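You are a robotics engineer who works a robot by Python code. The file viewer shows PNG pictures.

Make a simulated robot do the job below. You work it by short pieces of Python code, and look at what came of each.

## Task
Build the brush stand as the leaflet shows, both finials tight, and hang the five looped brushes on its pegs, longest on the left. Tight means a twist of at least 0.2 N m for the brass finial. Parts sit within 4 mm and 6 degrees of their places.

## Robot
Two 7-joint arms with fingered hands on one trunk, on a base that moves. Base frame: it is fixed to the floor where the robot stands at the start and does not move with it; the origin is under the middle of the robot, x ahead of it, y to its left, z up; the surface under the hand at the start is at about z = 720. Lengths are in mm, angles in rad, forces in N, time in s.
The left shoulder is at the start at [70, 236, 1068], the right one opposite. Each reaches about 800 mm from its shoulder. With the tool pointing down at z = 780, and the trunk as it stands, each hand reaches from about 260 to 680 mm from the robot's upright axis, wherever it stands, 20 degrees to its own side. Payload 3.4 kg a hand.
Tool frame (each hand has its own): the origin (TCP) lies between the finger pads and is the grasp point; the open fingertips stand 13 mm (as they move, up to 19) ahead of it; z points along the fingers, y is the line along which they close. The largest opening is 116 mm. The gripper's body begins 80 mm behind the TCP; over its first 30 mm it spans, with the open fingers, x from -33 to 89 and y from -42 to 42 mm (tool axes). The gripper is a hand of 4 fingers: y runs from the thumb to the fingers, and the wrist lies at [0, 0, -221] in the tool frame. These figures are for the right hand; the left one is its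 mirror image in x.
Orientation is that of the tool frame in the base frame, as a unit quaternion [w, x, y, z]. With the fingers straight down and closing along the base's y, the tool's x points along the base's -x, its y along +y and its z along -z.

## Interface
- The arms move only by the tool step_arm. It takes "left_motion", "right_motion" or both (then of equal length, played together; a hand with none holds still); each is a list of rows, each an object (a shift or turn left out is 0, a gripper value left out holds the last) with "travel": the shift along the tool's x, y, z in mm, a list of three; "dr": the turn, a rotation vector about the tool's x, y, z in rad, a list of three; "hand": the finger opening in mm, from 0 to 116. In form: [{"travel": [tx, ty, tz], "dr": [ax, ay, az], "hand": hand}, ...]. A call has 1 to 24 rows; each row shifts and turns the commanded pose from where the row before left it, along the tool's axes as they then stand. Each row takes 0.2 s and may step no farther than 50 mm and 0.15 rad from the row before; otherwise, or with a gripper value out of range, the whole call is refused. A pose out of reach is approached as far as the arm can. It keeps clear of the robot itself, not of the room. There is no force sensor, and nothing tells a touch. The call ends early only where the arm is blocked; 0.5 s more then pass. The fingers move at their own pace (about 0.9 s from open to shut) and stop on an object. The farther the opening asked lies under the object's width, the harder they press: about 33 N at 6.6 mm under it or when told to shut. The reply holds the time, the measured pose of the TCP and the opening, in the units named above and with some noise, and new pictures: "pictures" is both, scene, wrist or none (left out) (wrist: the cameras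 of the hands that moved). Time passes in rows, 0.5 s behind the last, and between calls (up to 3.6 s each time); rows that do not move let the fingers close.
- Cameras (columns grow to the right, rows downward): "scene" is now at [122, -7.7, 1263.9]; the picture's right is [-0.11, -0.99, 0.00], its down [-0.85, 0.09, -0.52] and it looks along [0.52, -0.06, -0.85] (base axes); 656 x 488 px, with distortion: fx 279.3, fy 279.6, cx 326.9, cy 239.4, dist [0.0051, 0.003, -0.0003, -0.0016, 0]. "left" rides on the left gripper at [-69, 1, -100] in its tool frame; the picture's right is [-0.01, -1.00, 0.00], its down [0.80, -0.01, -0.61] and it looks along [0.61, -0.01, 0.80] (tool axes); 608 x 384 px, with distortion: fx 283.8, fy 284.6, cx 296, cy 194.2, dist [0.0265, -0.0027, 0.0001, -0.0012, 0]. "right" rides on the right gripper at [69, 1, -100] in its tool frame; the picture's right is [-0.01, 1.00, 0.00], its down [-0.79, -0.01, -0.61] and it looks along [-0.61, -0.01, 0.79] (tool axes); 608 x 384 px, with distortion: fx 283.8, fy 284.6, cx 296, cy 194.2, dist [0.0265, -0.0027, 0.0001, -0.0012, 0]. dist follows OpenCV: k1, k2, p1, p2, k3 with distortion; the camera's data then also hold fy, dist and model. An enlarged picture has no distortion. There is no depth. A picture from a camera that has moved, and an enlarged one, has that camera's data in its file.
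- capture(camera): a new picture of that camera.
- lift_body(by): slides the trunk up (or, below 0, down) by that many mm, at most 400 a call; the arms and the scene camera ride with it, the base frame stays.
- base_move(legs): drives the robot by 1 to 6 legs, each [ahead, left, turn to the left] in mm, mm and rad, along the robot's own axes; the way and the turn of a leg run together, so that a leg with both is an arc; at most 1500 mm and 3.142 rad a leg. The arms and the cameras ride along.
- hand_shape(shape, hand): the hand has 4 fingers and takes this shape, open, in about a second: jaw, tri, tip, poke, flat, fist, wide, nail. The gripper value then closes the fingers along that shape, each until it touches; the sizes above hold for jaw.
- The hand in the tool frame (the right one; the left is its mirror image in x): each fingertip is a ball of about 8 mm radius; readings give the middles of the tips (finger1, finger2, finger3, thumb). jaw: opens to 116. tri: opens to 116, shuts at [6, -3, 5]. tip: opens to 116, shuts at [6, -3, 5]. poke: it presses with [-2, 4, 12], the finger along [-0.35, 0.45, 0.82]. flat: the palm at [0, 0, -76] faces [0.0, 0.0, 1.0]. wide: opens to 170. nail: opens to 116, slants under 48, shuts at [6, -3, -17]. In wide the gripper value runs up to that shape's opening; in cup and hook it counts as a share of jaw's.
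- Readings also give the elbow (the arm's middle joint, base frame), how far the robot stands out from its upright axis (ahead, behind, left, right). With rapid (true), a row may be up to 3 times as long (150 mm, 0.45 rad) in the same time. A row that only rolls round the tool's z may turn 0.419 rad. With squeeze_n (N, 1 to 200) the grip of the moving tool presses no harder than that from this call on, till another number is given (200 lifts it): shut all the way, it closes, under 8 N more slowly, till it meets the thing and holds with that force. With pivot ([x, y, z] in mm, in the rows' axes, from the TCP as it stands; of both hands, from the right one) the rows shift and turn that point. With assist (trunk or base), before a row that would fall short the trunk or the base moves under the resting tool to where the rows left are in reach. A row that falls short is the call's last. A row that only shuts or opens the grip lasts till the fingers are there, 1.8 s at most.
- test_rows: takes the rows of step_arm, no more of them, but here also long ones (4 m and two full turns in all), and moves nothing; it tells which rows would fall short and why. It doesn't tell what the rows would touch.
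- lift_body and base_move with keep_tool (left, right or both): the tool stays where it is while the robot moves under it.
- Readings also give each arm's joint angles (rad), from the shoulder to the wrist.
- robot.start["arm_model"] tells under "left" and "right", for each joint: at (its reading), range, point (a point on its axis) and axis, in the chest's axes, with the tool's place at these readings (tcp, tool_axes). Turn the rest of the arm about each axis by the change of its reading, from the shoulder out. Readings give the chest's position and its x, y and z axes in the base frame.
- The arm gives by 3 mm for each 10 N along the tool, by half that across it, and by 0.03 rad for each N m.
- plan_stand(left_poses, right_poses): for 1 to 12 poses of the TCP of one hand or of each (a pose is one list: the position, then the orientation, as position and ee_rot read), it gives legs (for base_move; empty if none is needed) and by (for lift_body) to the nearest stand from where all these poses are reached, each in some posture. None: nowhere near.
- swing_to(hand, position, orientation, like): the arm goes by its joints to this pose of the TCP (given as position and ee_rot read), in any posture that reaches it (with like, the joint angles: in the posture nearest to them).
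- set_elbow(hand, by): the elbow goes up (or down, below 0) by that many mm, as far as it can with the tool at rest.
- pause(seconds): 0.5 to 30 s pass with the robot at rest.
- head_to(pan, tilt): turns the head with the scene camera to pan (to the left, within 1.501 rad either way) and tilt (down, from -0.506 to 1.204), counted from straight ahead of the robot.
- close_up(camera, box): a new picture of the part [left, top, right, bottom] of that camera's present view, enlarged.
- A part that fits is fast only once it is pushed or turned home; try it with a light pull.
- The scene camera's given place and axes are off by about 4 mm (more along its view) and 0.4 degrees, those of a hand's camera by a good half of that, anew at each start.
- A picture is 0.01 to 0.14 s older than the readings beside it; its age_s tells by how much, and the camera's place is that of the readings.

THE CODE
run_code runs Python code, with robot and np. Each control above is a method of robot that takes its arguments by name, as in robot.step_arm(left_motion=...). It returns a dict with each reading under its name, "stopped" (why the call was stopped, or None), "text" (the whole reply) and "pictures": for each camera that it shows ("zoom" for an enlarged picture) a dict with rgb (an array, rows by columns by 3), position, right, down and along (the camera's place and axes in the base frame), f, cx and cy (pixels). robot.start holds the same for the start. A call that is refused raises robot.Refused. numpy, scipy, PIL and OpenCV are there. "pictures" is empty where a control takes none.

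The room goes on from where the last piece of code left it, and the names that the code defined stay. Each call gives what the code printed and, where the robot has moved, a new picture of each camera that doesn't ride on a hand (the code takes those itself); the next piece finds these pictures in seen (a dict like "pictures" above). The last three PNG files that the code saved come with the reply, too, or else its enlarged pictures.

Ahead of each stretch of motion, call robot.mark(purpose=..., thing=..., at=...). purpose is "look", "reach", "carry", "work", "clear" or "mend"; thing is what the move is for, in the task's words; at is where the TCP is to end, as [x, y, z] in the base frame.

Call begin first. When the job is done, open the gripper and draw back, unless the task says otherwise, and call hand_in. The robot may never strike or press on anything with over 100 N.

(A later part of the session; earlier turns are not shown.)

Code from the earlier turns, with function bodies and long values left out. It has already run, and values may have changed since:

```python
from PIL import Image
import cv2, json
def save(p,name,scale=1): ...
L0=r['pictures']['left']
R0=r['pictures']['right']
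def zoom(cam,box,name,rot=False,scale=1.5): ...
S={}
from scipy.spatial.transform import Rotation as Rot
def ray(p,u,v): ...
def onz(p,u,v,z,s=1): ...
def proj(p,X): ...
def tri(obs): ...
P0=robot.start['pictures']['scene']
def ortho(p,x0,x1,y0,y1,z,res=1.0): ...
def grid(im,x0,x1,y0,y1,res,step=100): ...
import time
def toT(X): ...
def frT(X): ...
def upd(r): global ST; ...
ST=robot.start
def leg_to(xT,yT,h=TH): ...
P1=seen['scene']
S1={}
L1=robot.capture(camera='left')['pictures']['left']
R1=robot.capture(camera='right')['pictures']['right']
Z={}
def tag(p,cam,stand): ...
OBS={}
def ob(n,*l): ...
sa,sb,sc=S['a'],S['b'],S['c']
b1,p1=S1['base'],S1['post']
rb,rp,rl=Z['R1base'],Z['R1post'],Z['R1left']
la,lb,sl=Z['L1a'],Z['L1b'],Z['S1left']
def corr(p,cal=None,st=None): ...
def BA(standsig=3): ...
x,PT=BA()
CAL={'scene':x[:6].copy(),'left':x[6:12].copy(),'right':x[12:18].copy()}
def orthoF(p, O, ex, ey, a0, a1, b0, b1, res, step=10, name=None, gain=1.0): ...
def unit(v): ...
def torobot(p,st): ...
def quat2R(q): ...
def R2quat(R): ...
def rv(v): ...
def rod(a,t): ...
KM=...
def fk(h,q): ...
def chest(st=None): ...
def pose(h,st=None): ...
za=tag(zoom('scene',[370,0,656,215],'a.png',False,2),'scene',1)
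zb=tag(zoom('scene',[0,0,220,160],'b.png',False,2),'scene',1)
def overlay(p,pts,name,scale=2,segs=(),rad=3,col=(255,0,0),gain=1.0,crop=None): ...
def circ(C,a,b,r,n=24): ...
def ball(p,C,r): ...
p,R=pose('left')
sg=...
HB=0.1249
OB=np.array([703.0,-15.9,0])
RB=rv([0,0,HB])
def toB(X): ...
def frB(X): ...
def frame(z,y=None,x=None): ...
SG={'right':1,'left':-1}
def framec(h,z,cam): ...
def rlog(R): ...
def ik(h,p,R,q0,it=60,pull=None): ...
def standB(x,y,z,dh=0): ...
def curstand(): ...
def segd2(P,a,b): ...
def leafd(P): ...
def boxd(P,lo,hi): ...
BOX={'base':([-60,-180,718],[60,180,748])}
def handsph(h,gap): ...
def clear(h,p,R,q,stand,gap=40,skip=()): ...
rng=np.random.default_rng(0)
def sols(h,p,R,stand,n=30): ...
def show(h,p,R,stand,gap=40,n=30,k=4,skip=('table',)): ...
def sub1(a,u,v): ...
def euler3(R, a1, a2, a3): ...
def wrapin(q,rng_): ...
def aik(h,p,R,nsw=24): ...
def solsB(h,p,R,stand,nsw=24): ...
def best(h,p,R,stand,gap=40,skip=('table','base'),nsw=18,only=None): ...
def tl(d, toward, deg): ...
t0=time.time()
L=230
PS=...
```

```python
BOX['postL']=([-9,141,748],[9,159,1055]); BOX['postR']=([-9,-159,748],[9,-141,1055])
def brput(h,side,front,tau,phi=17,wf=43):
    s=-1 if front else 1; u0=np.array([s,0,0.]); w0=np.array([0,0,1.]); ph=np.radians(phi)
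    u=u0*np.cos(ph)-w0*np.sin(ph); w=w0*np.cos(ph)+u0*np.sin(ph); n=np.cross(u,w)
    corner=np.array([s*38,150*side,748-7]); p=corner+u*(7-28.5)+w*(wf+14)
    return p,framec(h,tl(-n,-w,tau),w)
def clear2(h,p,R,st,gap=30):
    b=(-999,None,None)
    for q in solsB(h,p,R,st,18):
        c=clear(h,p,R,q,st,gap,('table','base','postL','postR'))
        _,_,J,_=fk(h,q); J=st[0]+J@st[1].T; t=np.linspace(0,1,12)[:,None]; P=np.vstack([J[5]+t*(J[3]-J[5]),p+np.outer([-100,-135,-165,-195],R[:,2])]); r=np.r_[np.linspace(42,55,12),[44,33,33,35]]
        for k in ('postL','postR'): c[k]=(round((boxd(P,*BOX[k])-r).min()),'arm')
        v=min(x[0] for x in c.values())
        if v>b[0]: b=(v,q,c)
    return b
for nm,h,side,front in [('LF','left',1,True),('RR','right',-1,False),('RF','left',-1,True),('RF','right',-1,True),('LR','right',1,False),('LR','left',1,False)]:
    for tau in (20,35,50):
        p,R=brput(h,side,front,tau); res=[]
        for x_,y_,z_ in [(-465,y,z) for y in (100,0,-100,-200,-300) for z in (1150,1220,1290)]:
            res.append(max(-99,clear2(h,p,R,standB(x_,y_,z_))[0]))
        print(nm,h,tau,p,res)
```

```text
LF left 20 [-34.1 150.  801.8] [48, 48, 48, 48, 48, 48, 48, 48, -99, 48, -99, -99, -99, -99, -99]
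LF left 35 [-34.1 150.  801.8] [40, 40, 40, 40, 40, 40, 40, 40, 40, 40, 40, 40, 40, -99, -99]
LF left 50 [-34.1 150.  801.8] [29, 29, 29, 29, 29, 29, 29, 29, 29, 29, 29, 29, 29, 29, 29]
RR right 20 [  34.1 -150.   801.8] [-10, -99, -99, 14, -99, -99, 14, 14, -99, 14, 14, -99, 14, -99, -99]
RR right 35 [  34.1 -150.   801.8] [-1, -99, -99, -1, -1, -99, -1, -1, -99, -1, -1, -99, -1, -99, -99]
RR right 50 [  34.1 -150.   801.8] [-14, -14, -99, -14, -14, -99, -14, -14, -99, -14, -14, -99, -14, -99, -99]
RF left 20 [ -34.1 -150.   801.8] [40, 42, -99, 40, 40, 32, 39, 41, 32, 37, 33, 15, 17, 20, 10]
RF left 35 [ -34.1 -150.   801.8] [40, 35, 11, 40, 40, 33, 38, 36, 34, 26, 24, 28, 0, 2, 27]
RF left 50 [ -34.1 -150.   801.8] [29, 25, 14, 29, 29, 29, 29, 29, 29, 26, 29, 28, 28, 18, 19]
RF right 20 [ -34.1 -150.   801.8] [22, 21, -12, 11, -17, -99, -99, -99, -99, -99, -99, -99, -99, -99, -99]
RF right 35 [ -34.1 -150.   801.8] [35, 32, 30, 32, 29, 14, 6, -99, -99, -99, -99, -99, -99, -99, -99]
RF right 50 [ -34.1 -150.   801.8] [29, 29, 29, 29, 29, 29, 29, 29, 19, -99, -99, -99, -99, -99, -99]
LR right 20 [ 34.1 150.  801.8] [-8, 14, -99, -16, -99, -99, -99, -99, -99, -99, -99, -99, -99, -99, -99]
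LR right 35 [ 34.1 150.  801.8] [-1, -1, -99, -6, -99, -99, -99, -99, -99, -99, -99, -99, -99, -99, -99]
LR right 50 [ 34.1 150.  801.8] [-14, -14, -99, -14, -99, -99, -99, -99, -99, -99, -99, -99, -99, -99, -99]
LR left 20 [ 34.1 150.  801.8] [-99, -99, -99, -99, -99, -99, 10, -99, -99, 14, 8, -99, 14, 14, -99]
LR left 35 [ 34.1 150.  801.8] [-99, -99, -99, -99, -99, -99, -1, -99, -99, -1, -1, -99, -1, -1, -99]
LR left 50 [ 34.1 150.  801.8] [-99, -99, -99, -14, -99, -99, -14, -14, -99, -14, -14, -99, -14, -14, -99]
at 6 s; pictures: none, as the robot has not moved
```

```python
for p,u,v in [(lb,20,633),(lb,900,634),(L1,400,377),(sb,10,853),(sb,1300,520)]: print('front edge',toB(onz(corr(p),u,v,718,2)))
del BOX['postL'],BOX['postR']
CMD={h:pose(h) for h in ('left','right')}; GAP={'left':116.,'right':116.}
def poseB(h,st=None): p,R=pose(h,st); return toB(p),RB.T@R
def cmdB(h): p,R=CMD[h]; return toB(p),RB.T@R
def resync(h=None):
    for k in ([h] if h else ['left','right']): CMD[k]=pose(k)
def legB(x,y,dh=0):
    c,Rc=chest(); h0=np.arctan2(Rc[1,0],Rc[0,0]); d=(frB([x,y,0])-c)[:2]; t=HB+dh-h0
    a=-(h0+t/2); v=np.array([[np.cos(a),-np.sin(a)],[np.sin(a),np.cos(a)]])@d/np.sinc(t/2/np.pi)
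    return [float(v[0]),float(v[1]),float(t)]
def plan(h,wps,v=40,w=0.13,n=None,start=None,ease=True,smooth=0):
    # wps: list of (p,R[,gap]) in the stand frame -> list of (p,R,gap), evenly paced with soft ends
    p0,R0_=start or cmdB(h); K=[(p0,R0_,GAP[h])]
    for a in wps: K.append((np.asarray(a[0],float),a[1] if a[1] is not None else K[-1][1],a[2] if len(a)>2 else K[-1][2]))
    c=[max(np.linalg.norm(b[0]-a[0])/v,np.linalg.norm(rlog(a[1].T@b[1]))/w,1e-3) for a,b in zip(K,K[1:])]; s=np.r_[0,np.cumsum(c)]
    N=n or int(np.ceil(s[-1]+(1.0 if ease and s[-1]>1.5 else 0)-1e-6)); N=max(N,1)
    wt=np.ones(N)
    if ease and N>=3: wt[0]=wt[-1]=0.5
    ts=np.cumsum(wt)/wt.sum()*s[-1]; out=[]
    for t in ts:
        i=min(np.searchsorted(s,t-1e-9)-1,len(c)-1); i=max(i,0); f=(t-s[i])/c[i]; a,b=K[i],K[i+1]
        out.append([a[0]+f*(b[0]-a[0]),a[1]@rv(f*rlog(a[1].T@b[1])),a[2]+f*(b[2]-a[2])])
    for _ in range(smooth):
        Q=[p0]+[o[0] for o in out]
        for i in range(len(out)-1): out[i][0]=(Q[i]+2*Q[i+1]+Q[i+2])/4
    return out
def torows(h,path,start=None):
    p,R=start or cmdB(h); rows=[]; g0=GAP[h]
    for q,Q,g in path:
        row={'travel':[float(t) for t in R.T@(q-p)],'dr':[float(t) for t in rlog(R.T@Q)]}
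        if abs(g-g0)>1e-6: row['hand']=float(np.clip(g,0,116)); g0=g
        rows.append(row); p,R=q,Q
    return rows
def rep(h):
    p,R=poseB(h); c,C=cmdB(h); q=ST[h+'_joint angles']
    print(h,'t',ST['time'],'at',p,'err',p-c,'rot err mrad',1000*rlog(R@C.T),'gap',ST[h+'_finger_gap'],'q',np.round(q,2).tolist(),'elb',toB(ST[h+'_elbow']).round(),'chest z',ST['chest position'][2])
def run(h,path,quiet=False,**kw):
    for i in range(0,len(path),24):
        ch=path[i:i+24]; rows=torows(h,ch); r=upd(robot.step_arm(**{h+'_motion':rows},**kw))
        CMD[h]=(frB(ch[-1][0]),RB@ch[-1][1]); GAP[h]=ch[-1][2]
        extra=[l for l in r['text'].split('\n') if not any(l.startswith(k) for k in ('time','left_','right_','trunk','robot x','stands','chest','head'))]
        if extra: print(extra)
        if r.get('stopped'): rep(h); resync(h); return False
    if not quiet: rep(h)
    return True
def go(h,wps,v=40,w=0.13,n=None,smooth=0,**kw): return run(h,plan(h,wps,v,w,n,smooth=smooth),**kw)
def grip(h,g,sq=None):
    kw={} if sq is None else {'squeeze_n':sq}
    r=upd(robot.step_arm(**{h+'_motion':[{'hand':float(g)}]},**kw)); GAP[h]=float(g); rep(h); print('  tips',ST[h+'_fingertips'])
def test(h,path):
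    k=max(1,int(np.ceil(len(path)/24))); sub=path[::-1][::k][::-1]
    print(robot.test_rows(**{h+'_motion':torows(h,sub)})['text'].split('\n'+h+' fingertips')[0])
def qnow(h): return np.array(ST[h+'_joint angles'])
def track(h,path,stand=None,q=None,gap=None,skip=(),verbose=True):
    stand=stand or curstand(); q=qnow(h) if q is None else q; worst={}
    for i,(p,R,g) in enumerate(path):
        q,ok=ik(h,stand[1].T@(p-stand[0]),stand[1].T@R,q)
        if not ok and verbose: print('  ik fails at',i,np.round(q,2).tolist())
        for k,v in clear(h,p,R,q,stand,g if gap is None else gap,skip).items():
            if k not in worst or v[0]<worst[k][0]: worst[k]=v+(i,)
    if verbose: print('  track',len(path),'rows; end q',np.round(q,2).tolist(),worst)
    return q
def jtrack(h,q1,stand=None,q0=None,gap=None,extra=None):
    stand=stand or curstand(); q0=qnow(h) if q0 is None else q0; worst={}; P=[]
    for t in np.linspace(0,1,21):
        q=q0+t*(q1-q0); p,R,_,_=fk(h,q); p=stand[0]+stand[1]@p; R=stand[1]@R; P.append(p)
        for k,v in clear(h,p,R,q,stand,GAP[h] if gap is None else gap).items():
            if k not in worst or v[0]<worst[k][0]: worst[k]=v+(round(t,2),)
    print('  joint path',worst,'mid',np.array(P)[[5,10,15]].round().tolist())
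def swing(h,p,R,q):
    r=upd(robot.swing_to(hand=h,position=[float(t) for t in frB(p)],orientation=R2quat(RB@R),like=[float(t) for t in q])); CMD[h]=(frB(p),RB@R); rep(h)
def mark(purpose,thing,p): robot.mark(purpose=purpose,thing=thing,at=[round(float(t),1) for t in frB(p)])
STN=1
def cap(cam,name=None,scale=2):
    p=tag(robot.capture(camera=cam)['pictures'][cam],cam,STN); p['t']=ST['time']
    if name: save(p,name,scale)
    return p
def zm(cam,box,name=None,scale=2):
    p=tag(robot.close_up(camera=cam,box=[int(round(b)) for b in box])['pictures']['zoom'],cam,STN); p['t']=ST['time']
    if name: save(p,name,scale)
    return p
def zat(cam,XB,half,name=None,scale=2):
    # enlarged picture centred on a stand-frame point; half = half width in mm at that point
    p=cap(cam); q=corr(p); X=frB(XB); u,v=proj(q,X)[0]; H,W=p['rgb'].shape[:2]; a=max(half*p['f']/((X-q['position'])@q['along']),W/12.5); a=min(a,W/2-1); b=a*H/W
    u=np.clip(u,a,W-a); v=np.clip(v,b,H-b); return zm(cam,[u-a,v-b,u+a,v+b],name,scale)
st=standB(-480,-100,1220); L=160
for h,p,R in [('left',[-41-L,455,727],framec('left',tl([0,0,-1],[1,0,0],5),[-1,0,0])),('left',[0,150,726+L],framec('left',tl([0,-1,0],[0,0,-1],5),[0,0,1])),('right',[-69,-555+L,727],framec('right',tl([0,0,-1],[0,-1,0],5),[0,1,0])),('right',[0,-150,726+L],framec('right',tl([0,1,0],[0,0,-1],5),[0,0,1]))]:
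    print(h,p)
    for q in solsB(h,p,R,st,18): print('  ',np.round(q,2).tolist(),(st[0]+fk(h,q)[2][3]).round(),clear(h,np.array(p),R,q,st,40,('table','base')))
```

```text
-0.42, -1.73] [-368.  407. 1210.] {'wall': (253, 'hand'), 'leaf': (288, 'upper')}
   [1.57, 0.5, 2.54, 1.5, 1.61, 0.64, -0.5] [-181.  283. 1196.] {'wall': (235, 'upper'), 'leaf': (237, 'upper')}
   [1.57, 0.5, 2.54, 1.5, -1.53, -0.64, 2.65] [-181.  283. 1196.] {'wall': (235, 'upper'), 'leaf': (237, 'upper')}
   [1.39, 0.31, 2.37, 1.5, 1.84, 0.86, -0.44] [-166.  239. 1156.] {'wall': (220, 'upper'), 'leaf': (189, 'upper')}
   [1.39, 0.31, 2.37, 1.5, -1.3, -0.86, 2.7] [-166.  239. 1156.] {'wall': (220, 'upper'), 'leaf': (189, 'upper')}
   [1.2, 0.15, 2.17, 1.5, 2.05, 1.07, -0.35] [-170.  201. 1109.] {'wall': (224, 'upper'), 'leaf': (132, 'upper')}
   [1.2, 0.15, 2.17, 1.5, -1.09, -1.07, 2.8] [-170.  201. 1109.] {'wall': (224, 'upper'), 'leaf': (132, 'upper')}
   [0.98, 0.04, 1.94, 1.5, 2.26, 1.26, -0.21] [-193.  173. 1060.] {'wall': (247, 'upper'), 'leaf': (82, 'upper')}
   [0.98, 0.04, 1.94, 1.5, -0.88, -1.26, 2.93] [-193.  173. 1060.] {'wall': (247, 'upper'), 'leaf': (82, 'upper')}
   [0.74, -0.02, 1.7, 1.5, 2.49, 1.42, -0.04] [-231.  158. 1015.] {'wall': (253, 'hand'), 'leaf': (65, 'upper')}
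   [0.49, -0.02, 1.44, 1.5, 2.74, 1.53, 0.15] [-281.  158.  980.] {'wall': (253, 'hand'), 'leaf': (81, 'upper')}
   [0.49, -0.02, 1.44, 1.5, -0.4, -1.53, -2.99] [-281.  158.  980.] {'wall': (253, 'hand'), 'leaf': (81, 'upper')}
   [0.25, 0.04, 1.2, 1.5, -0.14, -1.59, -2.77] [-336.  173.  959.] {'wall': (253, 'hand'), 'leaf': (118, 'upper')}
   [0.03, 0.15, 0.98, 1.5, 0.13, -1.59, -2.54] [-389.  201.  954.] {'wall': (253, 'hand'), 'leaf': (171, 'upper')}
   [-0.17, 0.31, 0.78, 1.5, -2.74, 1.53, 0.81] [-435.  239.  966.] {'wall': (253, 'hand'), 'leaf': (230, 'upper')}
   [-0.17, 0.31, 0.78, 1.5, 0.4, -1.53, -2.33] [-435.  239.  966.] {'wall': (253, 'hand'), 'leaf': (230, 'upper')}
   [-0.34, 0.51, 0.6, 1.5, -2.49, 1.42, 1.01] [-467.  283.  994.] {'wall': (253, 'hand'), 'leaf': (274, 'upper')}
   [-0.34, 0.51, 0.6, 1.5, 0.65, -1.42, -2.13] [-467.  283.  994.] {'wall': (253, 'hand'), 'leaf': (274, 'upper')}
   [-0.49, 0.72, 0.44, 1.5, -2.26, 1.26, 1.18] [-483.  326. 1034.] {'wall': (253, 'hand'), 'leaf': (286, 'upper')}
   [-0.49, 0.72, 0.44, 1.5, 0.88, -1.27, -1.96] [-483.  326. 1034.] {'wall': (253, 'hand'), 'leaf': (286, 'upper')}
left [0, 150, 886]
   [0.67, 0.64, -0.74, 0.57, -0.73, 1.74, 2.65] [-252.  285. 1054.] {'wall': (63, 'hand'), 'leaf': (147, 'hand')}
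   [0.67, 0.64, -0.74, 0.57, 2.41, -1.74, -0.49] [-252.  285. 1054.] {'wall': (63, 'hand'), 'leaf': (147, 'hand')}
   [0.78, 0.7, -1.14, 0.57, -0.4, 1.69, 2.57] [-245.  293. 1069.] {'wall': (63, 'hand'), 'leaf': (147, 'hand')}
   [0.78, 0.7, -1.14, 0.57, 2.74, -1.69, -0.57] [-245.  293. 1069.] {'wall': (63, 'hand'), 'leaf': (147, 'hand')}
   [0.91, 0.73, -1.56, 0.57, -0.08, 1.67, 2.48] [-235.  296. 1084.] {'wall': (63, 'hand'), 'leaf': (147, 'hand')}
   [1.05, 0.71, -1.98, 0.57, 0.25, 1.68, 2.39] [-223.  293. 1098.] {'wall': (63, 'hand'), 'leaf': (147, 'hand')}
   [1.16, 0.65, -2.38, 0.57, 0.57, 1.71, 2.3] [-210.  285. 1109.] {'wall': (63, 'hand'), 'leaf': (147, 'hand')}
   [1.16, 0.65, -2.38, 0.57, -2.57, -1.72, -0.84] [-210.  285. 1109.] {'wall': (63, 'hand'), 'leaf': (147, 'hand')}
   [0.6, 0.35, 0.3, 0.57, -1.72, 2.0, 2.75] [-246.  238. 1027.] {'wall': (63, 'hand'), 'leaf': (145, 'upper')}
   [0.6, 0.35, 0.3, 0.57, 1.43, -2.0, -0.39] [-246.  238. 1027.] {'wall': (63, 'hand'), 'leaf': (145, 'upper')}
   [0.58, 0.45, -0.02, 0.57, -1.38, 1.9, 2.75] [-253.  255. 1031.] {'wall': (63, 'hand'), 'leaf': (147, 'hand')}
   [0.58, 0.45, -0.02, 0.57, 1.76, -1.9, -0.39] [-253.  255. 1031.] {'wall': (63, 'hand'), 'leaf': (147, 'hand')}
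   [0.61, 0.55, -0.37, 0.57, -1.05, 1.81, 2.71] [-255.  271. 1041.] {'wall': (63, 'hand'), 'leaf': (147, 'hand')}
   [0.61, 0.55, -0.37, 0.57, 2.09, -1.81, -0.43] [-255.  271. 1041.] {'wall': (63, 'hand'), 'leaf': (147, 'hand')}
right [-69, -395, 727]
   [0.4, 0.83, -0.89, 1.62, -2.35, 1.36, -2.51] [-318. -524. 1043.] {'wall': (132, 'hand'), 'leaf': (15, 'fore')}
   [0.4, 0.83, -0.89, 1.62, 0.79, -1.36, 0.63] [-318. -524. 1043.] {'wall': (132, 'hand'), 'leaf': (15, 'fore')}
   [0.17, 0.63, -0.51, 1.62, -2.58, 1.51, -2.7] [-348. -486.  999.] {'wall': (132, 'hand'), 'leaf': (1, 'fore')}
   [0.17, 0.63, -0.51, 1.62, 0.56, -1.51, 0.44] [-348. -486.  999.] {'wall': (132, 'hand'), 'leaf': (1, 'fore')}
   [0.06, 0.39, -0.23, 1.62, -2.83, 1.61, -2.92] [-368. -433.  967.] {'wall': (132, 'hand'), 'leaf': (-19, 'fore')}
   [0.06, 0.39, -0.23, 1.62, 0.31, -1.61, 0.22] [-368. -433.  967.] {'wall': (132, 'hand'), 'leaf': (-19, 'fore')}
   [0.04, 0.12, 0.01, 1.62, 0.04, -1.65, -0.01] [-374. -370.  950.] {'wall': (132, 'hand'), 'leaf': (-42, 'fore')}
   [0.07, -0.14, 0.24, 1.62, -0.23, -1.63, -0.25] [-366. -306.  951.] {'wall': (132, 'hand'), 'leaf': (-47, 'fore')}
   [0.17, -0.38, 0.5, 1.62, 2.65, 1.55, 2.67] [-344. -247.  969.] {'wall': (132, 'hand'), 'leaf': (-47, 'fore')}
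   [0.17, -0.38, 0.5, 1.62, -0.49, -1.55, -0.48] [-344. -247.  969.] {'wall': (132, 'hand'), 'leaf': (-47, 'fore')}
   [1.53, 0.74, -2.46, 1.62, -1.76, 0.73, -2.14] [-200. -507. 1189.] {'wall': (132, 'hand'), 'leaf': (29, 'hand')}
   [1.53, 0.74, -2.46, 1.62, 1.39, -0.73, 1.0] [-200. -507. 1189.] {'wall': (132, 'hand'), 'leaf': (29, 'hand')}
   [1.22, 0.9, -2.0, 1.62, -1.95, 0.96, -2.23] [-239. -535. 1144.] {'wall': (132, 'hand'), 'leaf': (29, 'hand')}
   [1.22, 0.9, -2.0, 1.62, 1.19, -0.96, 0.91] [-239. -535. 1144.] {'wall': (132, 'hand'), 'leaf': (29, 'hand')}
   [0.78, 0.94, -1.42, 1.62, -2.15, 1.18, -2.36] [-280. -541. 1094.] {'wall': (132, 'hand'), 'leaf': (26, 'fore')}
   [0.78, 0.94, -1.42, 1.62, 1.0, -1.18, 0.79] [-280. -541. 1094.] {'wall': (132, 'hand'), 'leaf': (26, 'fore')}
right [0, -150, 886]
   [0.56, 0.55, -0.89, 1.11, -0.7, 1.17, 2.82] [-267. -460. 1023.] {'wall': (63, 'hand'), 'leaf': (8, 'fore')}
   [0.56, 0.55, -0.89, 1.11, 2.44, -1.17, -0.33] [-267. -460. 1023.] {'wall': (63, 'hand'), 'leaf': (8, 'fore')}
   [0.42, 0.4, -0.54, 1.11, -1.04, 1.3, 2.94] [-285. -430.  996.] {'wall': (63, 'hand'), 'leaf': (-11, 'fore')}
   [0.42, 0.4, -0.54, 1.11, 2.1, -1.3, -0.21] [-285. -430.  996.] {'wall': (63, 'hand'), 'leaf': (-11, 'fore')}
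   [0.34, 0.22, -0.22, 1.11, -1.36, 1.46, 3.0] [-295. -391.  978.] {'wall': (63, 'hand'), 'leaf': (-36, 'fore')}
   [0.34, 0.22, -0.22, 1.11, 1.78, -1.46, -0.14] [-295. -391.  978.] {'wall': (63, 'hand'), 'leaf': (-36, 'fore')}
   [0.33, 0.03, 0.07, 1.11, 1.48, -1.64, -0.13] [-297. -347.  971.] {'wall': (63, 'hand'), 'leaf': (-50, 'fore')}
   [0.37, -0.16, 0.37, 1.11, -1.97, 1.81, 2.97] [-289. -304.  977.] {'wall': (63, 'hand'), 'leaf': (-50, 'fore')}
   [0.37, -0.16, 0.37, 1.11, 1.17, -1.81, -0.17] [-289. -304.  977.] {'wall': (63, 'hand'), 'leaf': (-50, 'fore')}
   [0.47, -0.32, 0.68, 1.11, -2.3, 1.96, 2.87] [-272. -266.  994.] {'wall': (63, 'hand'), 'leaf': (-49, 'fore')}
   [0.47, -0.32, 0.68, 1.11, 0.84, -1.95, -0.27] [-272. -266.  994.] {'wall': (63, 'hand'), 'leaf': (-49, 'fore')}
   [1.39, -0.29, 2.54, 1.11, 2.09, 1.86, 2.04] [-154. -274. 1150.] {'wall': (63, 'hand'), 'leaf': (55, 'fore')}
   [1.39, -0.29, 2.54, 1.11, -1.05, -1.86, -1.11] [-154. -274. 1150.] {'wall': (63, 'hand'), 'leaf': (55, 'fore')}
   [1.39, 0.44, -2.52, 1.11, 0.83, 1.21, 2.11] [-167. -438. 1151.] {'wall': (63, 'hand'), 'leaf': (58, 'fore')}
   [1.39, 0.44, -2.52, 1.11, -2.31, -1.21, -1.03] [-167. -438. 1151.] {'wall': (63, 'hand'), 'leaf': (58, 'fore')}
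   [1.23, 0.58, -2.16, 1.11, 0.47, 1.11, 2.26] [-190. -465. 1124.] {'wall': (63, 'hand'), 'leaf': (49, 'fore')}
   [1.23, 0.58, -2.16, 1.11, -2.68, -1.11, -0.88] [-190. -465. 1124.] {'wall': (63, 'hand'), 'leaf': (49, 'fore')}
   [1.01, 0.65, -1.74, 1.11, 0.07, 1.06, 2.45] [-216. -478. 1091.] {'wall': (63, 'hand'), 'leaf': (37, 'fore')}
   [0.77, 0.64, -1.3, 1.11, -0.32, 1.08, 2.65] [-243. -476. 1056.] {'wall': (63, 'hand'), 'leaf': (23, 'fore')}
   [0.77, 0.64, -1.3, 1.11, 2.82, -1.08, -0.49] [-243. -476. 1056.] {'wall': (63, 'hand'), 'leaf': (23, 'fore')}
at 6 s; pictures: none, as the robot has not moved
```

```python
fe=[toB(onz(corr(p),u,v,718,2)) for p,u,v in [(lb,20,633),(lb,900,634),(L1,400,377)]]; print(fe)
assert min(f[0] for f in fe)>-503
mark('reach','left post',[-201,455,800])
upd(robot.base_move(legs=[legB(-482,-100)])); STN=2
upd(robot.lift_body(by=-100)); resync()
print(curstand()[0],rlog(curstand()[1])*1000); rep('left'); rep('right')
L=160
Rp=framec('left',tl([0,0,-1],[1,0,0],5),[-1,0,0]); ph=np.array([-41-L-7,455,727+85.])
for q in solsB('left',ph,Rp,curstand(),18):
    if q[5]>0 and q[2]<0: print(np.round(q,2).tolist()); jtrack('left',q)
```

```text
[array([-502.7,  200.5,  718. ]), array([-504.8, -140.1,  718. ]), array([-503.3,  474. ,  718. ])]
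Traceback (most recent call last):
  File "code22", line 3, in <module>
    assert min(f[0] for f in fe)>-503
           ^^^^^^^^^^^^^^^^^^^^^^^^^^
AssertionError
at 6 s; pictures: none, as the robot has not moved
```

```python
mark('reach','left post',[-201,455,800])
upd(robot.base_move(legs=[legB(-486,-100)])); STN=2
upd(robot.lift_body(by=-100)); resync()
print(curstand()[0],rlog(curstand()[1])*1000); rep('left'); rep('right')
L=160
Rp=framec('left',tl([0,0,-1],[1,0,0],5),[-1,0,0]); ph=np.array([-41-L-7,455,727+85.])
for q in solsB('left',ph,Rp,curstand(),18):
    if q[5]>0 and q[2]<0: print(np.round(q,2).tolist()); jtrack('left',q)
```

```text
[-485.6  -98.5 1219.9] [0.1 2.5 1.3]
left t 10.1 at [ -38.6   92.5 1195.1] err [0. 0. 0.] rot err mrad [0. 0. 0.] gap 115.9 q [1.82, 0.76, -1.26, 1.68, -1.32, 2.01, -0.56] elb [-210.  305. 1282.] chest z 1219.9
right t 10.1 at [-122.5 -286.7 1148. ] err [0. 0. 0.] rot err mrad [0. 0. 0.] gap 115.9 q [1.57, 0.92, -1.04, 2.12, -1.28, 2.01, 2.84] elb [-232. -536. 1233.] chest z 1219.9
[2.3, 2.18, -2.51, 1.75, -2.0, 1.28, 1.37]
  joint path {'wall': (46, 'hand', np.float64(0.3)), 'leaf': (224, 'hand', np.float64(0.0)), 'table': (79, 'hand', np.float64(1.0)), 'base': (245, 'hand', np.float64(1.0))} mid [[-8.0, 245.0, 1148.0], [-43.0, 394.0, 1071.0], [-125.0, 477.0, 954.0]]
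[1.92, 1.96, -2.39, 1.75, -1.8, 1.04, 1.46]
  joint path {'wall': (40, 'hand', np.float64(0.3)), 'leaf': (224, 'hand', np.float64(0.0)), 'table': (79, 'hand', np.float64(1.0)), 'base': (241, 'hand', np.float64(0.85))} mid [[-4.0, 206.0, 1121.0], [-22.0, 330.0, 1029.0], [-96.0, 425.0, 923.0]]
[1.14, 1.81, -1.84, 1.75, -1.58, 0.78, 1.49]
  joint path {'wall': (41, 'hand', np.float64(0.15)), 'leaf': (173, 'hand', np.float64(0.35)), 'table': (79, 'hand', np.float64(1.0)), 'base': (171, 'hand', np.float64(0.75))} mid [[-8.0, 160.0, 1087.0], [-21.0, 251.0, 972.0], [-89.0, 355.0, 873.0]]
[0.03, 1.86, -0.98, 1.75, -1.3, 0.53, 1.44]
  joint path {'wall': (41, 'hand', np.float64(0.15)), 'leaf': (124, 'hand', np.float64(0.35)), 'table': (72, 'hand', np.float64(0.85)), 'base': (142, 'hand', np.float64(0.7))} mid [[-21.0, 131.0, 1054.0], [-48.0, 213.0, 922.0], [-123.0, 331.0, 832.0]]
[-0.52, 2.06, -0.68, 1.75, -0.76, 0.31, 1.12]
  joint path {'wall': (44, 'hand', np.float64(0.1)), 'leaf': (102, 'hand', np.float64(0.35)), 'table': (73, 'hand', np.float64(0.85)), 'base': (136, 'hand', np.float64(0.55))} mid [[-40.0, 121.0, 1041.0], [-78.0, 210.0, 912.0], [-152.0, 342.0, 833.0]]
[-0.82, 2.28, -0.63, 1.75, 0.37, 0.25, 0.2]
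  joint path {'wall': (52, 'hand', np.float64(0.1)), 'leaf': (81, 'hand', np.float64(0.35)), 'table': (80, 'hand', np.float64(1.0)), 'base': (160, 'hand', np.float64(0.6))} mid [[-77.0, 103.0, 1056.0], [-97.0, 187.0, 961.0], [-141.0, 332.0, 872.0]]
[-1.05, 2.5, -0.68, 1.75, 1.13, 0.44, -0.36]
  joint path {'wall': (56, 'hand', np.float64(0.05)), 'leaf': (89, 'hand', np.float64(0.3)), 'table': (80, 'hand', np.float64(1.0)), 'base': (199, 'hand', np.float64(0.6))} mid [[-109.0, 107.0, 1065.0], [-117.0, 200.0, 996.0], [-138.0, 352.0, 904.0]]
[2.55, 2.41, -2.49, 1.75, -2.22, 1.49, 1.23]
  joint path {'wall': (52, 'hand', np.float64(0.1)), 'leaf': (224, 'hand', np.float64(0.0)), 'table': (79, 'hand', np.float64(1.0)), 'base': (245, 'hand', np.float64(1.0))} mid [[-15.0, 280.0, 1174.0], [-72.0, 447.0, 1105.0], [-161.0, 518.0, 972.0]]
at 10 s; pictures: scene
```

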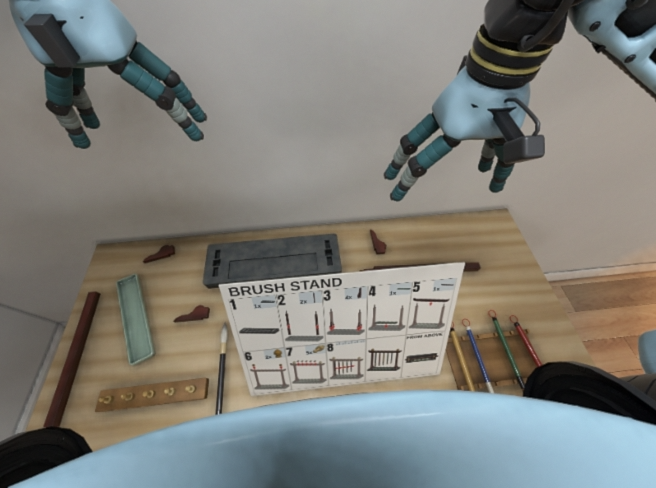

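```python
from scipy.ndimage import map_coordinates, gaussian_filter
for p in [P0,L0,R0]+list(S.values()): p['t']=0
for p in [P1,L1,R1]+list(S1.values())+list(Z.values()): p['t']=6.1
PAR={}; PRI={}
def par(n,v,s): PAR[n]=np.array(v,float); PRI[n]=(np.array(v,float),np.broadcast_to(np.array(s,float),np.shape(v)).copy())
par('scene',np.zeros(6),[3,3,5,6,6,6]); par('left',np.zeros(6),[2,2,2.5,3.5,3.5,3.5]); par('right',np.zeros(6),[2,2,2.5,3.5,3.5,3.5])
for k in CAL: PAR[k]=CAL[k].copy()
def nkey(p):
    k='n_%s_%s'%(p['cam'],p['t'])
    if k not in PAR: par(k,np.zeros(6),[.3,.3,.3,1.,1.,1.])
    return k
def camB(p,P=None):
    P=P or PAR
    if 'RB' not in p:
        R=np.stack([p['right'],p['down'],p['along']],1); U,_,Vt=np.linalg.svd(R); p['RB']=RB.T@U@Vt; p['oB']=toB(p['position'])
    c=P[p['cam']]+P.get('n_%s_%s'%(p['cam'],p['t']),0); o=p['oB']+p['RB']@c[:3]; w=c[3:]/1000; n=np.linalg.norm(w); R=p['RB']@(rod(w/n,n) if n>1e-12 else np.eye(3))
    return o,R
def pj(p,X,P=None,cam=None):
    o,R=cam or camB(p,P); Y=(np.atleast_2d(X)-o)@R; x=Y[:,0]/Y[:,2]; y=Y[:,1]/Y[:,2]
    if 'dist' in p:
        k1,k2,p1_,p2_,k3=p['dist']; r2=x*x+y*y; a=1+k1*r2+k2*r2*r2
        x,y=x*a+2*p1_*x*y+p2_*(r2+2*x*x), y*a+p1_*(r2+2*y*y)+2*p2_*x*y
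    return np.stack([x*p['f']+p['cx'],y*p.get('fy',p['f'])+p['cy']],1)
def corr(p,cal=None,st=None):
    o,R=camB(p); q=dict(p); q['position']=frB(o); q['right'],q['down'],q['along']=(RB@R).T; return q
def rayB(p,u,v,s=2):
    o,d=ray(corr(p),(u+.5)/s-.5,(v+.5)/s-.5); return toB(o),RB.T@d
def onB(p,u,v,z,s=2,n=(0,0,1)):
    o,d=rayB(p,u,v,s); n=np.asarray(n,float); c=z if np.isscalar(z) else n@np.asarray(z); return o+d*(c-n@o)/(n@d)
def triB(*l):
    X,e=tri([(corr(p),u,v,2) for p,u,v in l]); return toB(X),e
def draw(p,segs=(),pts=(),name=None,scale=2,gain=1.,px=(),crop=None):
    im=overlay(p,[frB(x) for x in pts],None,scale,[(frB(a),frB(b)) for a,b in segs],gain=gain)
    for u in px: cv2.circle(im,(int(round((u[0]+.5)*scale-.5)),int(round((u[1]+.5)*scale-.5))),1,(255,0,255),-1)
    if crop is not None: im=im[crop[1]:crop[3],crop[0]:crop[2]]
    if name: Image.fromarray(im).save(name)
    return im
def edges(p,segs,wmm=2.5,step=6,thr=2.0,trim=0.12,pol=None,mask=None):
    if 'g' not in p: p['g']=gaussian_filter(p['rgb'].astype(np.float32),(0.8,0.8,0))
    im=p['g']; H,W=im.shape[:2]; o,R=camB(p); I=[];T=[];U=[]
    for i,(A,B) in enumerate(segs):
        A=np.asarray(A,float);B=np.asarray(B,float)
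        if min((A-o)@R[:,2],(B-o)@R[:,2])<20: continue
        a,b=pj(p,[A,B]); Ln=np.linalg.norm(b-a); n=int(np.clip(Ln*(1-2*trim)/step,1,40))
        for t in trim+(1-2*trim)*(np.arange(n)+.5)/n:
            X=A+t*(B-A); c,c2=pj(p,[X,X+1e-3*(B-A)]); d=unit(c2-c); nn=np.array([-d[1],d[0]]); w=max(2.,wmm*p['f']/((X-o)@R[:,2]))
            if not(w+2<c[0]<W-w-3 and w+2<c[1]<H-w-3): continue
            if mask is not None and mask(c): continue
            s=np.arange(-w-1,w+1.01,.25); prof=0
            for k in (-1.5,0,1.5):
                xy=c+np.outer(s,nn)+k*d; prof=prof+np.stack([map_coordinates(im[:,:,ch],[xy[:,1],xy[:,0]],order=1) for ch in range(3)],1)/3
            g=gaussian_filter(np.gradient(prof,.25,axis=0),(2,0)); m=np.linalg.norm(g,axis=1)/np.sqrt(3)
            if pol is not None and pol[i] is not None:
                inn=pj(p,[X+0.5*unit(np.asarray(pol[i])-X)])[0]-c; m=np.where(-np.sign(inn@nn)*g.sum(1)>0,m,0)
            j=4+int(np.argmax(m[4:-4]*np.exp(-.5*(s[4:-4]/(1.2*w))**2)))
            if m[j]<thr or m[j]<m[j-1] or m[j]<m[j+1]: continue
            dd=m[j-1]-2*m[j]+m[j+1]; off=0.5*(m[j-1]-m[j+1])/dd if dd<0 else 0
            I.append(i);T.append(t);U.append(c+(s[j]+off*.25)*nn)
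    return np.array(I,int),np.array(T),np.array(U).reshape(-1,2)
FAC={}
def addedge(key,p,fn,uses,wmm=2.5,pol=None,**kw):
    sg=fn(PAR); I,T,U=edges(p,sg,wmm,pol=pol(PAR) if pol else None,**kw); nkey(p)
    cnt=np.bincount(I,minlength=len(sg)); o,R=camB(p); dep=np.array([(np.mean(sg[i],0)-o)@R[:,2] for i in I]); 
    sig=np.hypot(0.35,0.12*p['f']/dep)*np.sqrt(cnt[I]/1.5+.5) if len(I) else np.zeros(0)
    FAC[key]=dict(p=p,fn=fn,I=I,T=T,U=U,sig=sig,uses=list(uses)); return len(I)
def addpt(key,p,fn,uses,uv,s=2,sig=0.8):
    nkey(p); FAC[key]=dict(p=p,fn=fn,U=(np.atleast_2d(np.array(uv,float))+.5)/s-.5,sig=sig,uses=list(uses))
def fres(f,P):
    p=f['p']
    if 'I' not in f: return ((pj(p,f['fn'](P),P)-f['U'])/f['sig']).ravel()
    if len(f['I'])==0: return np.zeros(0)
    sg=np.array(f['fn'](P))[f['I']]; X=sg[:,0]+f['T'][:,None]*(sg[:,1]-sg[:,0]); cam=camB(p,P); a=pj(p,X,cam=cam); d=pj(p,X+1e-3*(sg[:,1]-sg[:,0]),cam=cam)-a; d/=np.linalg.norm(d,axis=1)[:,None]
    e=f['U']-a; return (d[:,0]*e[:,1]-d[:,1]*e[:,0])/f['sig']
SD={}
def solve(free=None,keys=None,it=6,show=()):
    fs=[FAC[k] for k in (keys or FAC)]; dep=lambda f:f['uses']+[f['p']['cam'],nkey(f['p'])]
    names=sorted({n for f in fs for n in dep(f) if free is None or n in free}); ix={}; N=0
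    for n in names: ix[n]=slice(N,N+len(PAR[n])); N+=len(PAR[n])
    for _ in range(it):
        Hm=np.zeros((N,N)); g=np.zeros(N); tot=[]
        for f in fs:
            ds=[n for n in dep(f) if n in ix]
            if not ds: continue
            r=fres(f,PAR)
            if not len(r): continue
            w=1/(1+(r/1.5)**2); cols=[];J=[]
            for n in ds:
                for j in range(len(PAR[n])):
                    Q=dict(PAR); v=PAR[n].copy(); v[j]+=1e-2; Q[n]=v; J.append((fres(f,Q)-r)/1e-2); cols.append(ix[n].start+j)
            J=np.array(J); Hm[np.ix_(cols,cols)]+=(J*w)@J.T; g[cols]+=(J*w)@r; tot.append(r)
        for n in names:
            m,s=PRI[n]; k=np.arange(N)[ix[n]]; Hm[k,k]+=1/s**2; g[k]+=(PAR[n]-m)/s**2
        dx=-np.linalg.solve(Hm,g)
        for n in names: PAR[n]=PAR[n]+dx[ix[n]]
        if np.abs(dx).max()<0.01: break
    sd=np.sqrt(np.diag(np.linalg.inv(Hm)))
    for n in names: SD[n]=sd[ix[n]]
    for n in show: print(' ',n,np.round(PAR[n],2).tolist(),'sd',np.round(SD[n],1).tolist())
    return np.median(np.abs(np.concatenate(tot)))
# manual points as factors
for n,l in OBS.items():
    if n in('holeL','holeR') or n.startswith('rec'): continue
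    par('pt_'+n,toB(PT[n]),50)
    for i,(p,u,v) in enumerate(l): addpt('pt_%s_%d'%(n,i),p,(lambda P,n=n:P['pt_'+n]),['pt_'+n],[u,v],1,np.hypot(.7,p['f']*.0003))
par('base',[0,0,747.5,0],[10,10,10,30]); par('bdim',[150,9.5,6.6,12.6,39.5,116.5,2,-50],[.01,.5,.5,.5,.5,1,1,1]); par('tab',[718.5],[3])
def bfr(P,k='base'): b=P[k]; return b[:3],rod(np.array([0,0,1.]),b[3]/1000)
def rect(x0,x1,y0,y1,z): V=np.array([[x0,y0,z],[x1,y0,z],[x1,y1,z],[x0,y1,z]],float); return [(V[i],V[(i+1)%4]) for i in range(4)]
def basesegs(P,k='base'):
    o,R=bfr(P,k); s,a,b,c,d,e,f,g=P['bdim']; sg=[]
    for y in (s,-s): sg+=rect(-a,a,y-a,y+a,-1)+rect(c,d,y-b,y+b,-1)+rect(-d,-c,y-b,y+b,-1)
    return o+np.array(sg)@R.T
def basepol(P):
    sg=basesegs(P); return [sg[i//4*4:i//4*4+4].mean((0,1)) for i in range(len(sg))]
b2=zat('scene',[0,0,748],200)
for it in range(2):
    for k,p in [('b_s0',sa),('b_s1',b1),('b_r1',rb),('b_s2',b2)]: addedge(k,p,basesegs,['base','bdim'],2.5 if it==0 else 1.3,pol=basepol,thr=1.5)
    print(solve(show=['scene','left','right','base','bdim'] if it else ()))
draw(b2,basesegs(PAR),name='a.png',px=FAC['b_s2']['U'],gain=1.6,crop=[0,250,1312,750])
Rm=framec('left',[0,0,-1],[0,1,0])
pth=plan('left',[([-140,290,1030],Rm,85),(ph,Rp,50)],v=45,w=0.14,smooth=3); track('left',pth); test('left',pth)
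```

```text
0.18712275869608383
  scene [-1.63, -1.3, -3.6, 1.51, 3.24, 0.57] sd [1.5, 1.6, 1.6, 2.0, 1.8, 1.8]
  left [2.23, 1.04, 0.17, 1.7, 1.63, 1.63] sd [1.4, 1.5, 1.6, 2.2, 1.9, 2.4]
  right [0.98, -0.42, 2.42, -3.21, 0.58, -0.68] sd [1.4, 1.5, 1.6, 2.0, 1.9, 1.9]
  base [1.64, -0.82, 749.4, -2.71] sd [1.6, 1.6, 1.6, 2.0]
  bdim [150.0, 9.41, 6.66, 12.55, 39.63, 116.5, 2.0, -50.0] sd [0.0, 0.0, 0.0, 0.1, 0.1, 1.0, 1.0, 1.0]
0.17261692616321184
  track 24 rows; end q [1.32, 1.82, -1.99, 1.75, -1.62, 0.83, 1.49] {'wall': (62, 'hand', 0), 'leaf': (173, 'hand', 5), 'table': (79, 'hand', 23), 'base': (248, 'hand', 18)}
every row is in reach
at 10 s; pictures: scene, a.png
```

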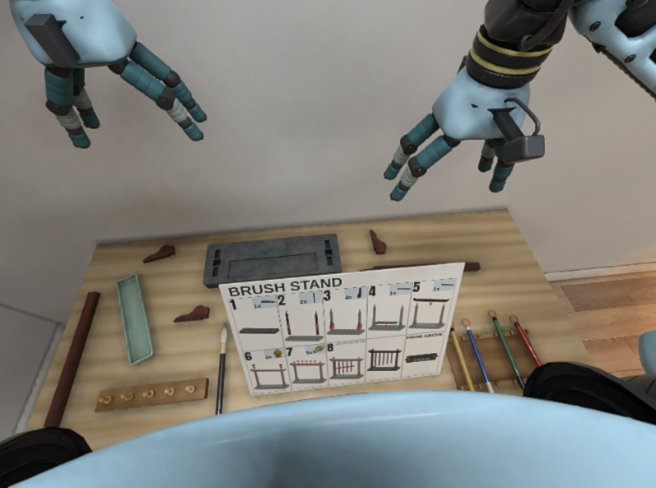

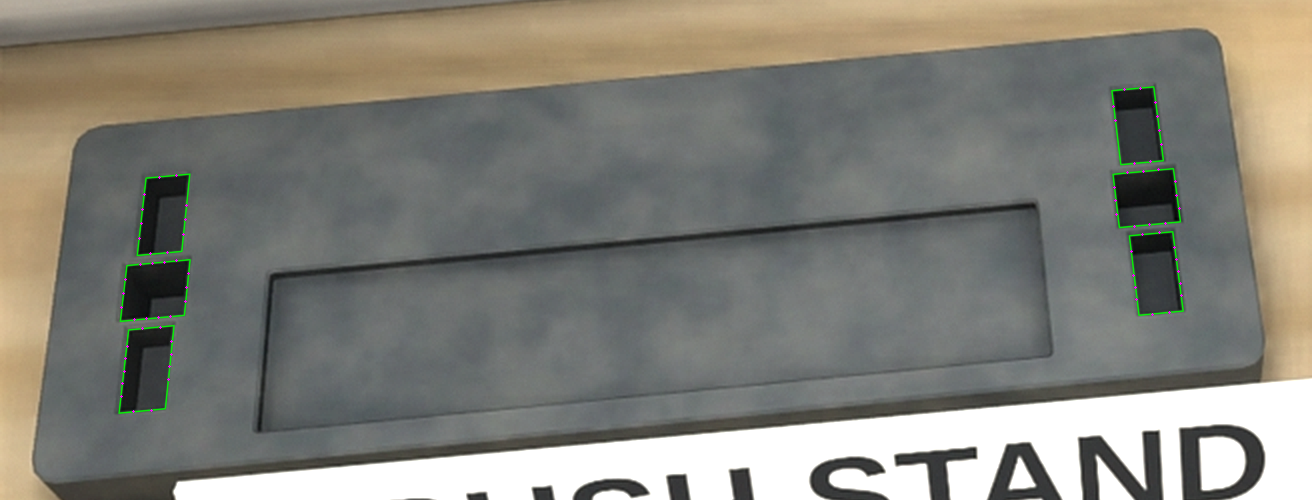

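```python
PRI['bdim'][1][0]=2.
mark('reach','left post',[-201,455,727])
run('left',pth)
h1=cap('left','a.png'); print(ST['left_fingertips'])
```

```text
["left joints allow a turn about the tool's z of: [4.363, -1.571]"]
left t 16.1 at [-209.3  454.9  813.4] err [-1.3 -0.1  1.4] rot err mrad [-3.4 -2.7 -4.8] gap 49.4 q [1.62, 1.89, -2.19, 1.76, -1.7, 0.93, 1.48] elb [-483.  405. 1197.] chest z 1217.8
[[-18.9, 32.1, 4.8], [18.6, 33.0, 4.8], [19.2, -32.8, 3.6], [-18.6, -33.6, 5.0]]
at 16 s; pictures: scene, a.png
```

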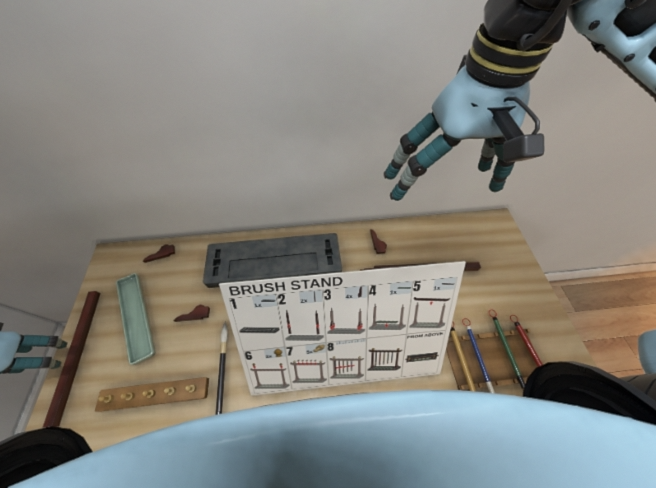

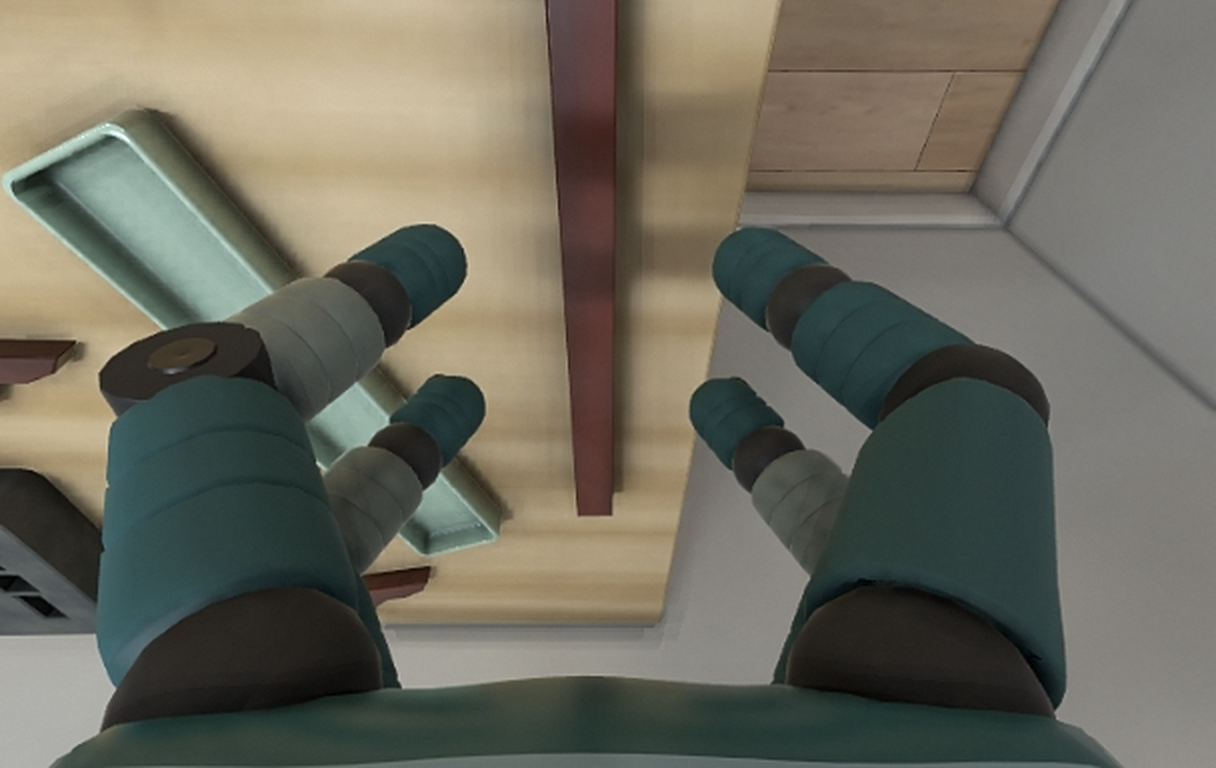

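```python
def prism(poly,z0,z1):
    # returns vertices, edges with the two adjoining face normals (poly counter-clockwise)
    poly=np.array(poly,float); n=len(poly); E=[]
    N=[unit([poly[(i+1)%n][1]-poly[i][1],poly[i][0]-poly[(i+1)%n][0],0]) for i in range(n)]
    for i in range(n):
        a,b=poly[i],poly[(i+1)%n]
        E.append((np.r_[a,z1],np.r_[b,z1],N[i],np.array([0,0,1.]))); E.append((np.r_[a,z0],np.r_[b,z0],N[i],np.array([0,0,-1.]))); E.append((np.r_[a,z0],np.r_[a,z1],N[i],N[i-1]))
    return E
def visidx(p,E,o,R,sil=True,minlen=0):
    c=R.T@(camB(p)[0]-o); out=[]
    for i,(a,b,n1,n2) in enumerate(E):
        d=unit(c-(a+b)/2); v1,v2=n1@d>0,n2@d>0
        if ((v1!=v2) if sil else (v1 or v2)) and np.linalg.norm(b-a)>=minlen: out.append(i)
    return out
def addobj(key,p,geo,posefn,uses,wmm=2.5,sil=True,minlen=4,drop=(),**kw):
    idx=[i for i in visidx(p,geo(PAR),*posefn(PAR),sil,minlen) if i not in drop]
    def fn(P):
        o,R=posefn(P); E=geo(P); return o+np.array([E[i][:2] for i in idx])@R.T
    return addedge(key,p,fn,uses,wmm,**kw)
def showf(key,name=None,gain=1.,crop=None,scale=2):
    f=FAC[key]; return draw(f['p'],f['fn'](PAR),name=name,px=f['U'],gain=gain,crop=crop,scale=scale)
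par('pdim',[18,290],[1,5])
def postgeo(P): w,l=P['pdim']; return prism([(0,-w/2),(l,-w/2),(l,w/2),(0,w/2)],-w/2,w/2)   # x along the post from its foot
def lying(k,hfn): return lambda P:(np.array([P[k][0],P[k][1],P['tab'][0]+hfn(P)]),rod(np.array([0,0,1.]),P[k][2]/1000))
g=lambda n:PAR['pt_'+n]
a=(g('p1bl')+g('p1br'))/2; b=(g('p1sl')+g('p1sr'))/2; par('post1',[a[0],a[1],1000*np.arctan2(*(b-a)[1::-1])],[20,20,100])
a=(g('p2bf')+g('p2bb'))/2; d=g('p2sb')-g('p2bb'); par('post2',[a[0],a[1],1000*np.arctan2(d[1],d[0])],[20,20,100])
hp=lambda P:P['pdim'][0]/2
h1z=zat('left',[-60,460,735],60); s2l=zat('scene',[-190,460,730],230)
for it in range(3):
    w=[4,2,1.5][it]
    for k,p in [('p1_h1',h1),('p1_h1z',h1z),('p1_sl',sl),('p1_sa',sa),('p1_la',la),('p1_s2',s2l)]: addobj(k,p,postgeo,lying('post1',hp),['post1','pdim','tab'],w,thr=3)
    addobj('p2_rp',rp,postgeo,lying('post2',hp),['post2','pdim','tab'],w,thr=2)
    print(solve(show=['scene','left','right','base','bdim','post1','post2','pdim','tab'] if it==2 else ()))
Image.fromarray(np.hstack([showf('p1_h1',crop=[450,0,750,768]),showf('p1_h1z',crop=[400,0,800,768]),showf('p1_sl',crop=[150,200,450,968])])).save('a.png')
```

```text
0.09372255475277759
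0.09117805941957118
  scene [-1.21, -1.34, -3.63, 1.32, 2.58, 0.99] sd [0.9, 1.4, 1.5, 1.7, 1.4, 1.6]
  left [1.94, 1.47, -0.41, 2.43, 1.4, 1.89] sd [0.7, 1.2, 1.4, 2.0, 1.8, 2.0]
  right [0.68, -0.74, 2.59, -3.45, 1.08, -0.16] sd [1.1, 1.2, 1.4, 1.8, 1.6, 1.7]
  base [1.68, -0.65, 749.22, -3.05] sd [1.1, 0.8, 1.6, 1.9]
  bdim [150.05, 9.42, 6.66, 12.55, 39.64, 116.5, 2.0, -50.0] sd [0.3, 0.1, 0.0, 0.1, 0.1, 1.0, 1.0, 1.0]
  post1 [-39.73, 459.59, -3115.72] sd [1.0, 0.6, 2.2]
  post2 [-76.41, -556.92, 1500.52] sd [1.8, 1.6, 2.4]
  pdim [17.84, 288.73] sd [0.1, 0.5]
  tab [717.88] sd [1.6]
0.09436076687332506
at 16 s; pictures: a.png
```

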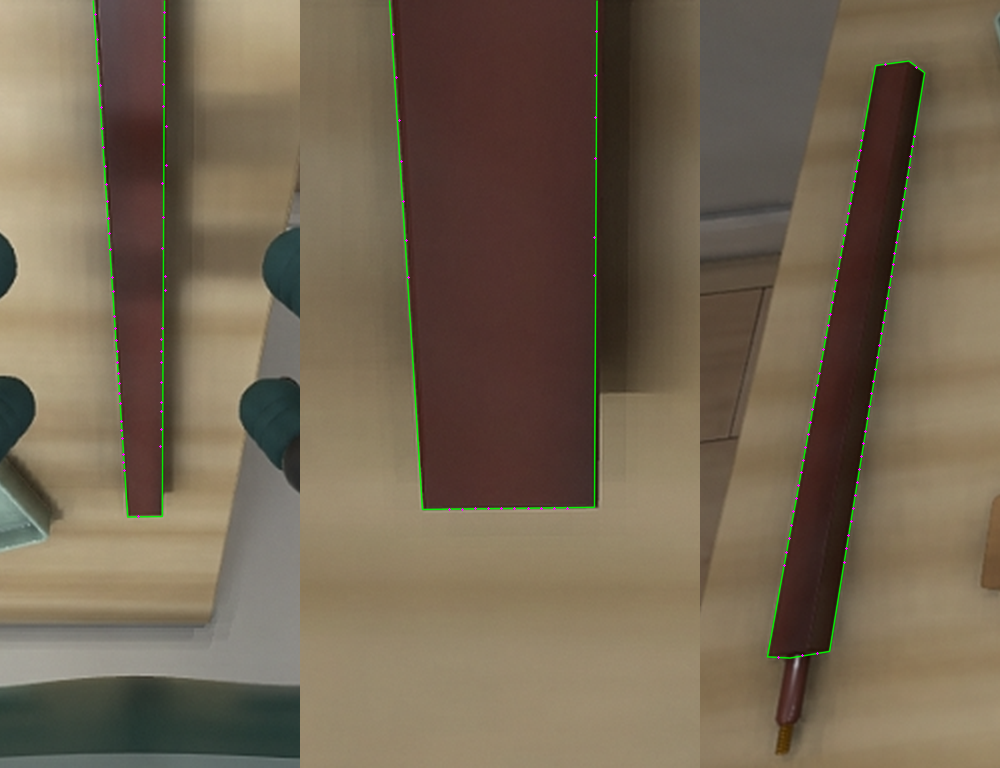

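```python
o,Rq=lying('post1',hp)(PAR); ax=Rq[:,0]
Rp=framec('left',tl([0,0,-1],-ax,5),ax); pg=o+ax*160; pg[2]=734.3
mark('reach','left post',pg)
go('left',[(pg,Rp,42)],v=25)
h2=cap('left'); h2z=zat('left',[-60,460,735],60)
grip('left',0)
h3=cap('left','a.png')
```

```text
["left joints allow a turn about the tool's z of: [4.538, -1.396]"]
left t 17.7 at [-200.3  452.2  734.9] err [-0.6 -3.3  0.6] rot err mrad [ 1.8  2.9 -4.4] gap 42.4 q [1.45, 1.57, -2.38, 1.53, -1.51, 0.56, 1.52] elb [-404.  410. 1198.] chest z 1220.5
left t 18.5 at [-200.6  451.2  735.9] err [-0.9 -4.3  1.6] rot err mrad [-0.1  5.  -4.5] gap 24.4 q [1.45, 1.57, -2.38, 1.53, -1.5, 0.56, 1.51] elb [-404.  410. 1198.] chest z 1220.5
  tips [[-19.2, 25.1, 5.9], [18.7, 20.1, 4.6], [19.2, -19.5, 5.8], [-19.9, -20.6, 5.1]]
at 18 s; pictures: scene, a.png
```

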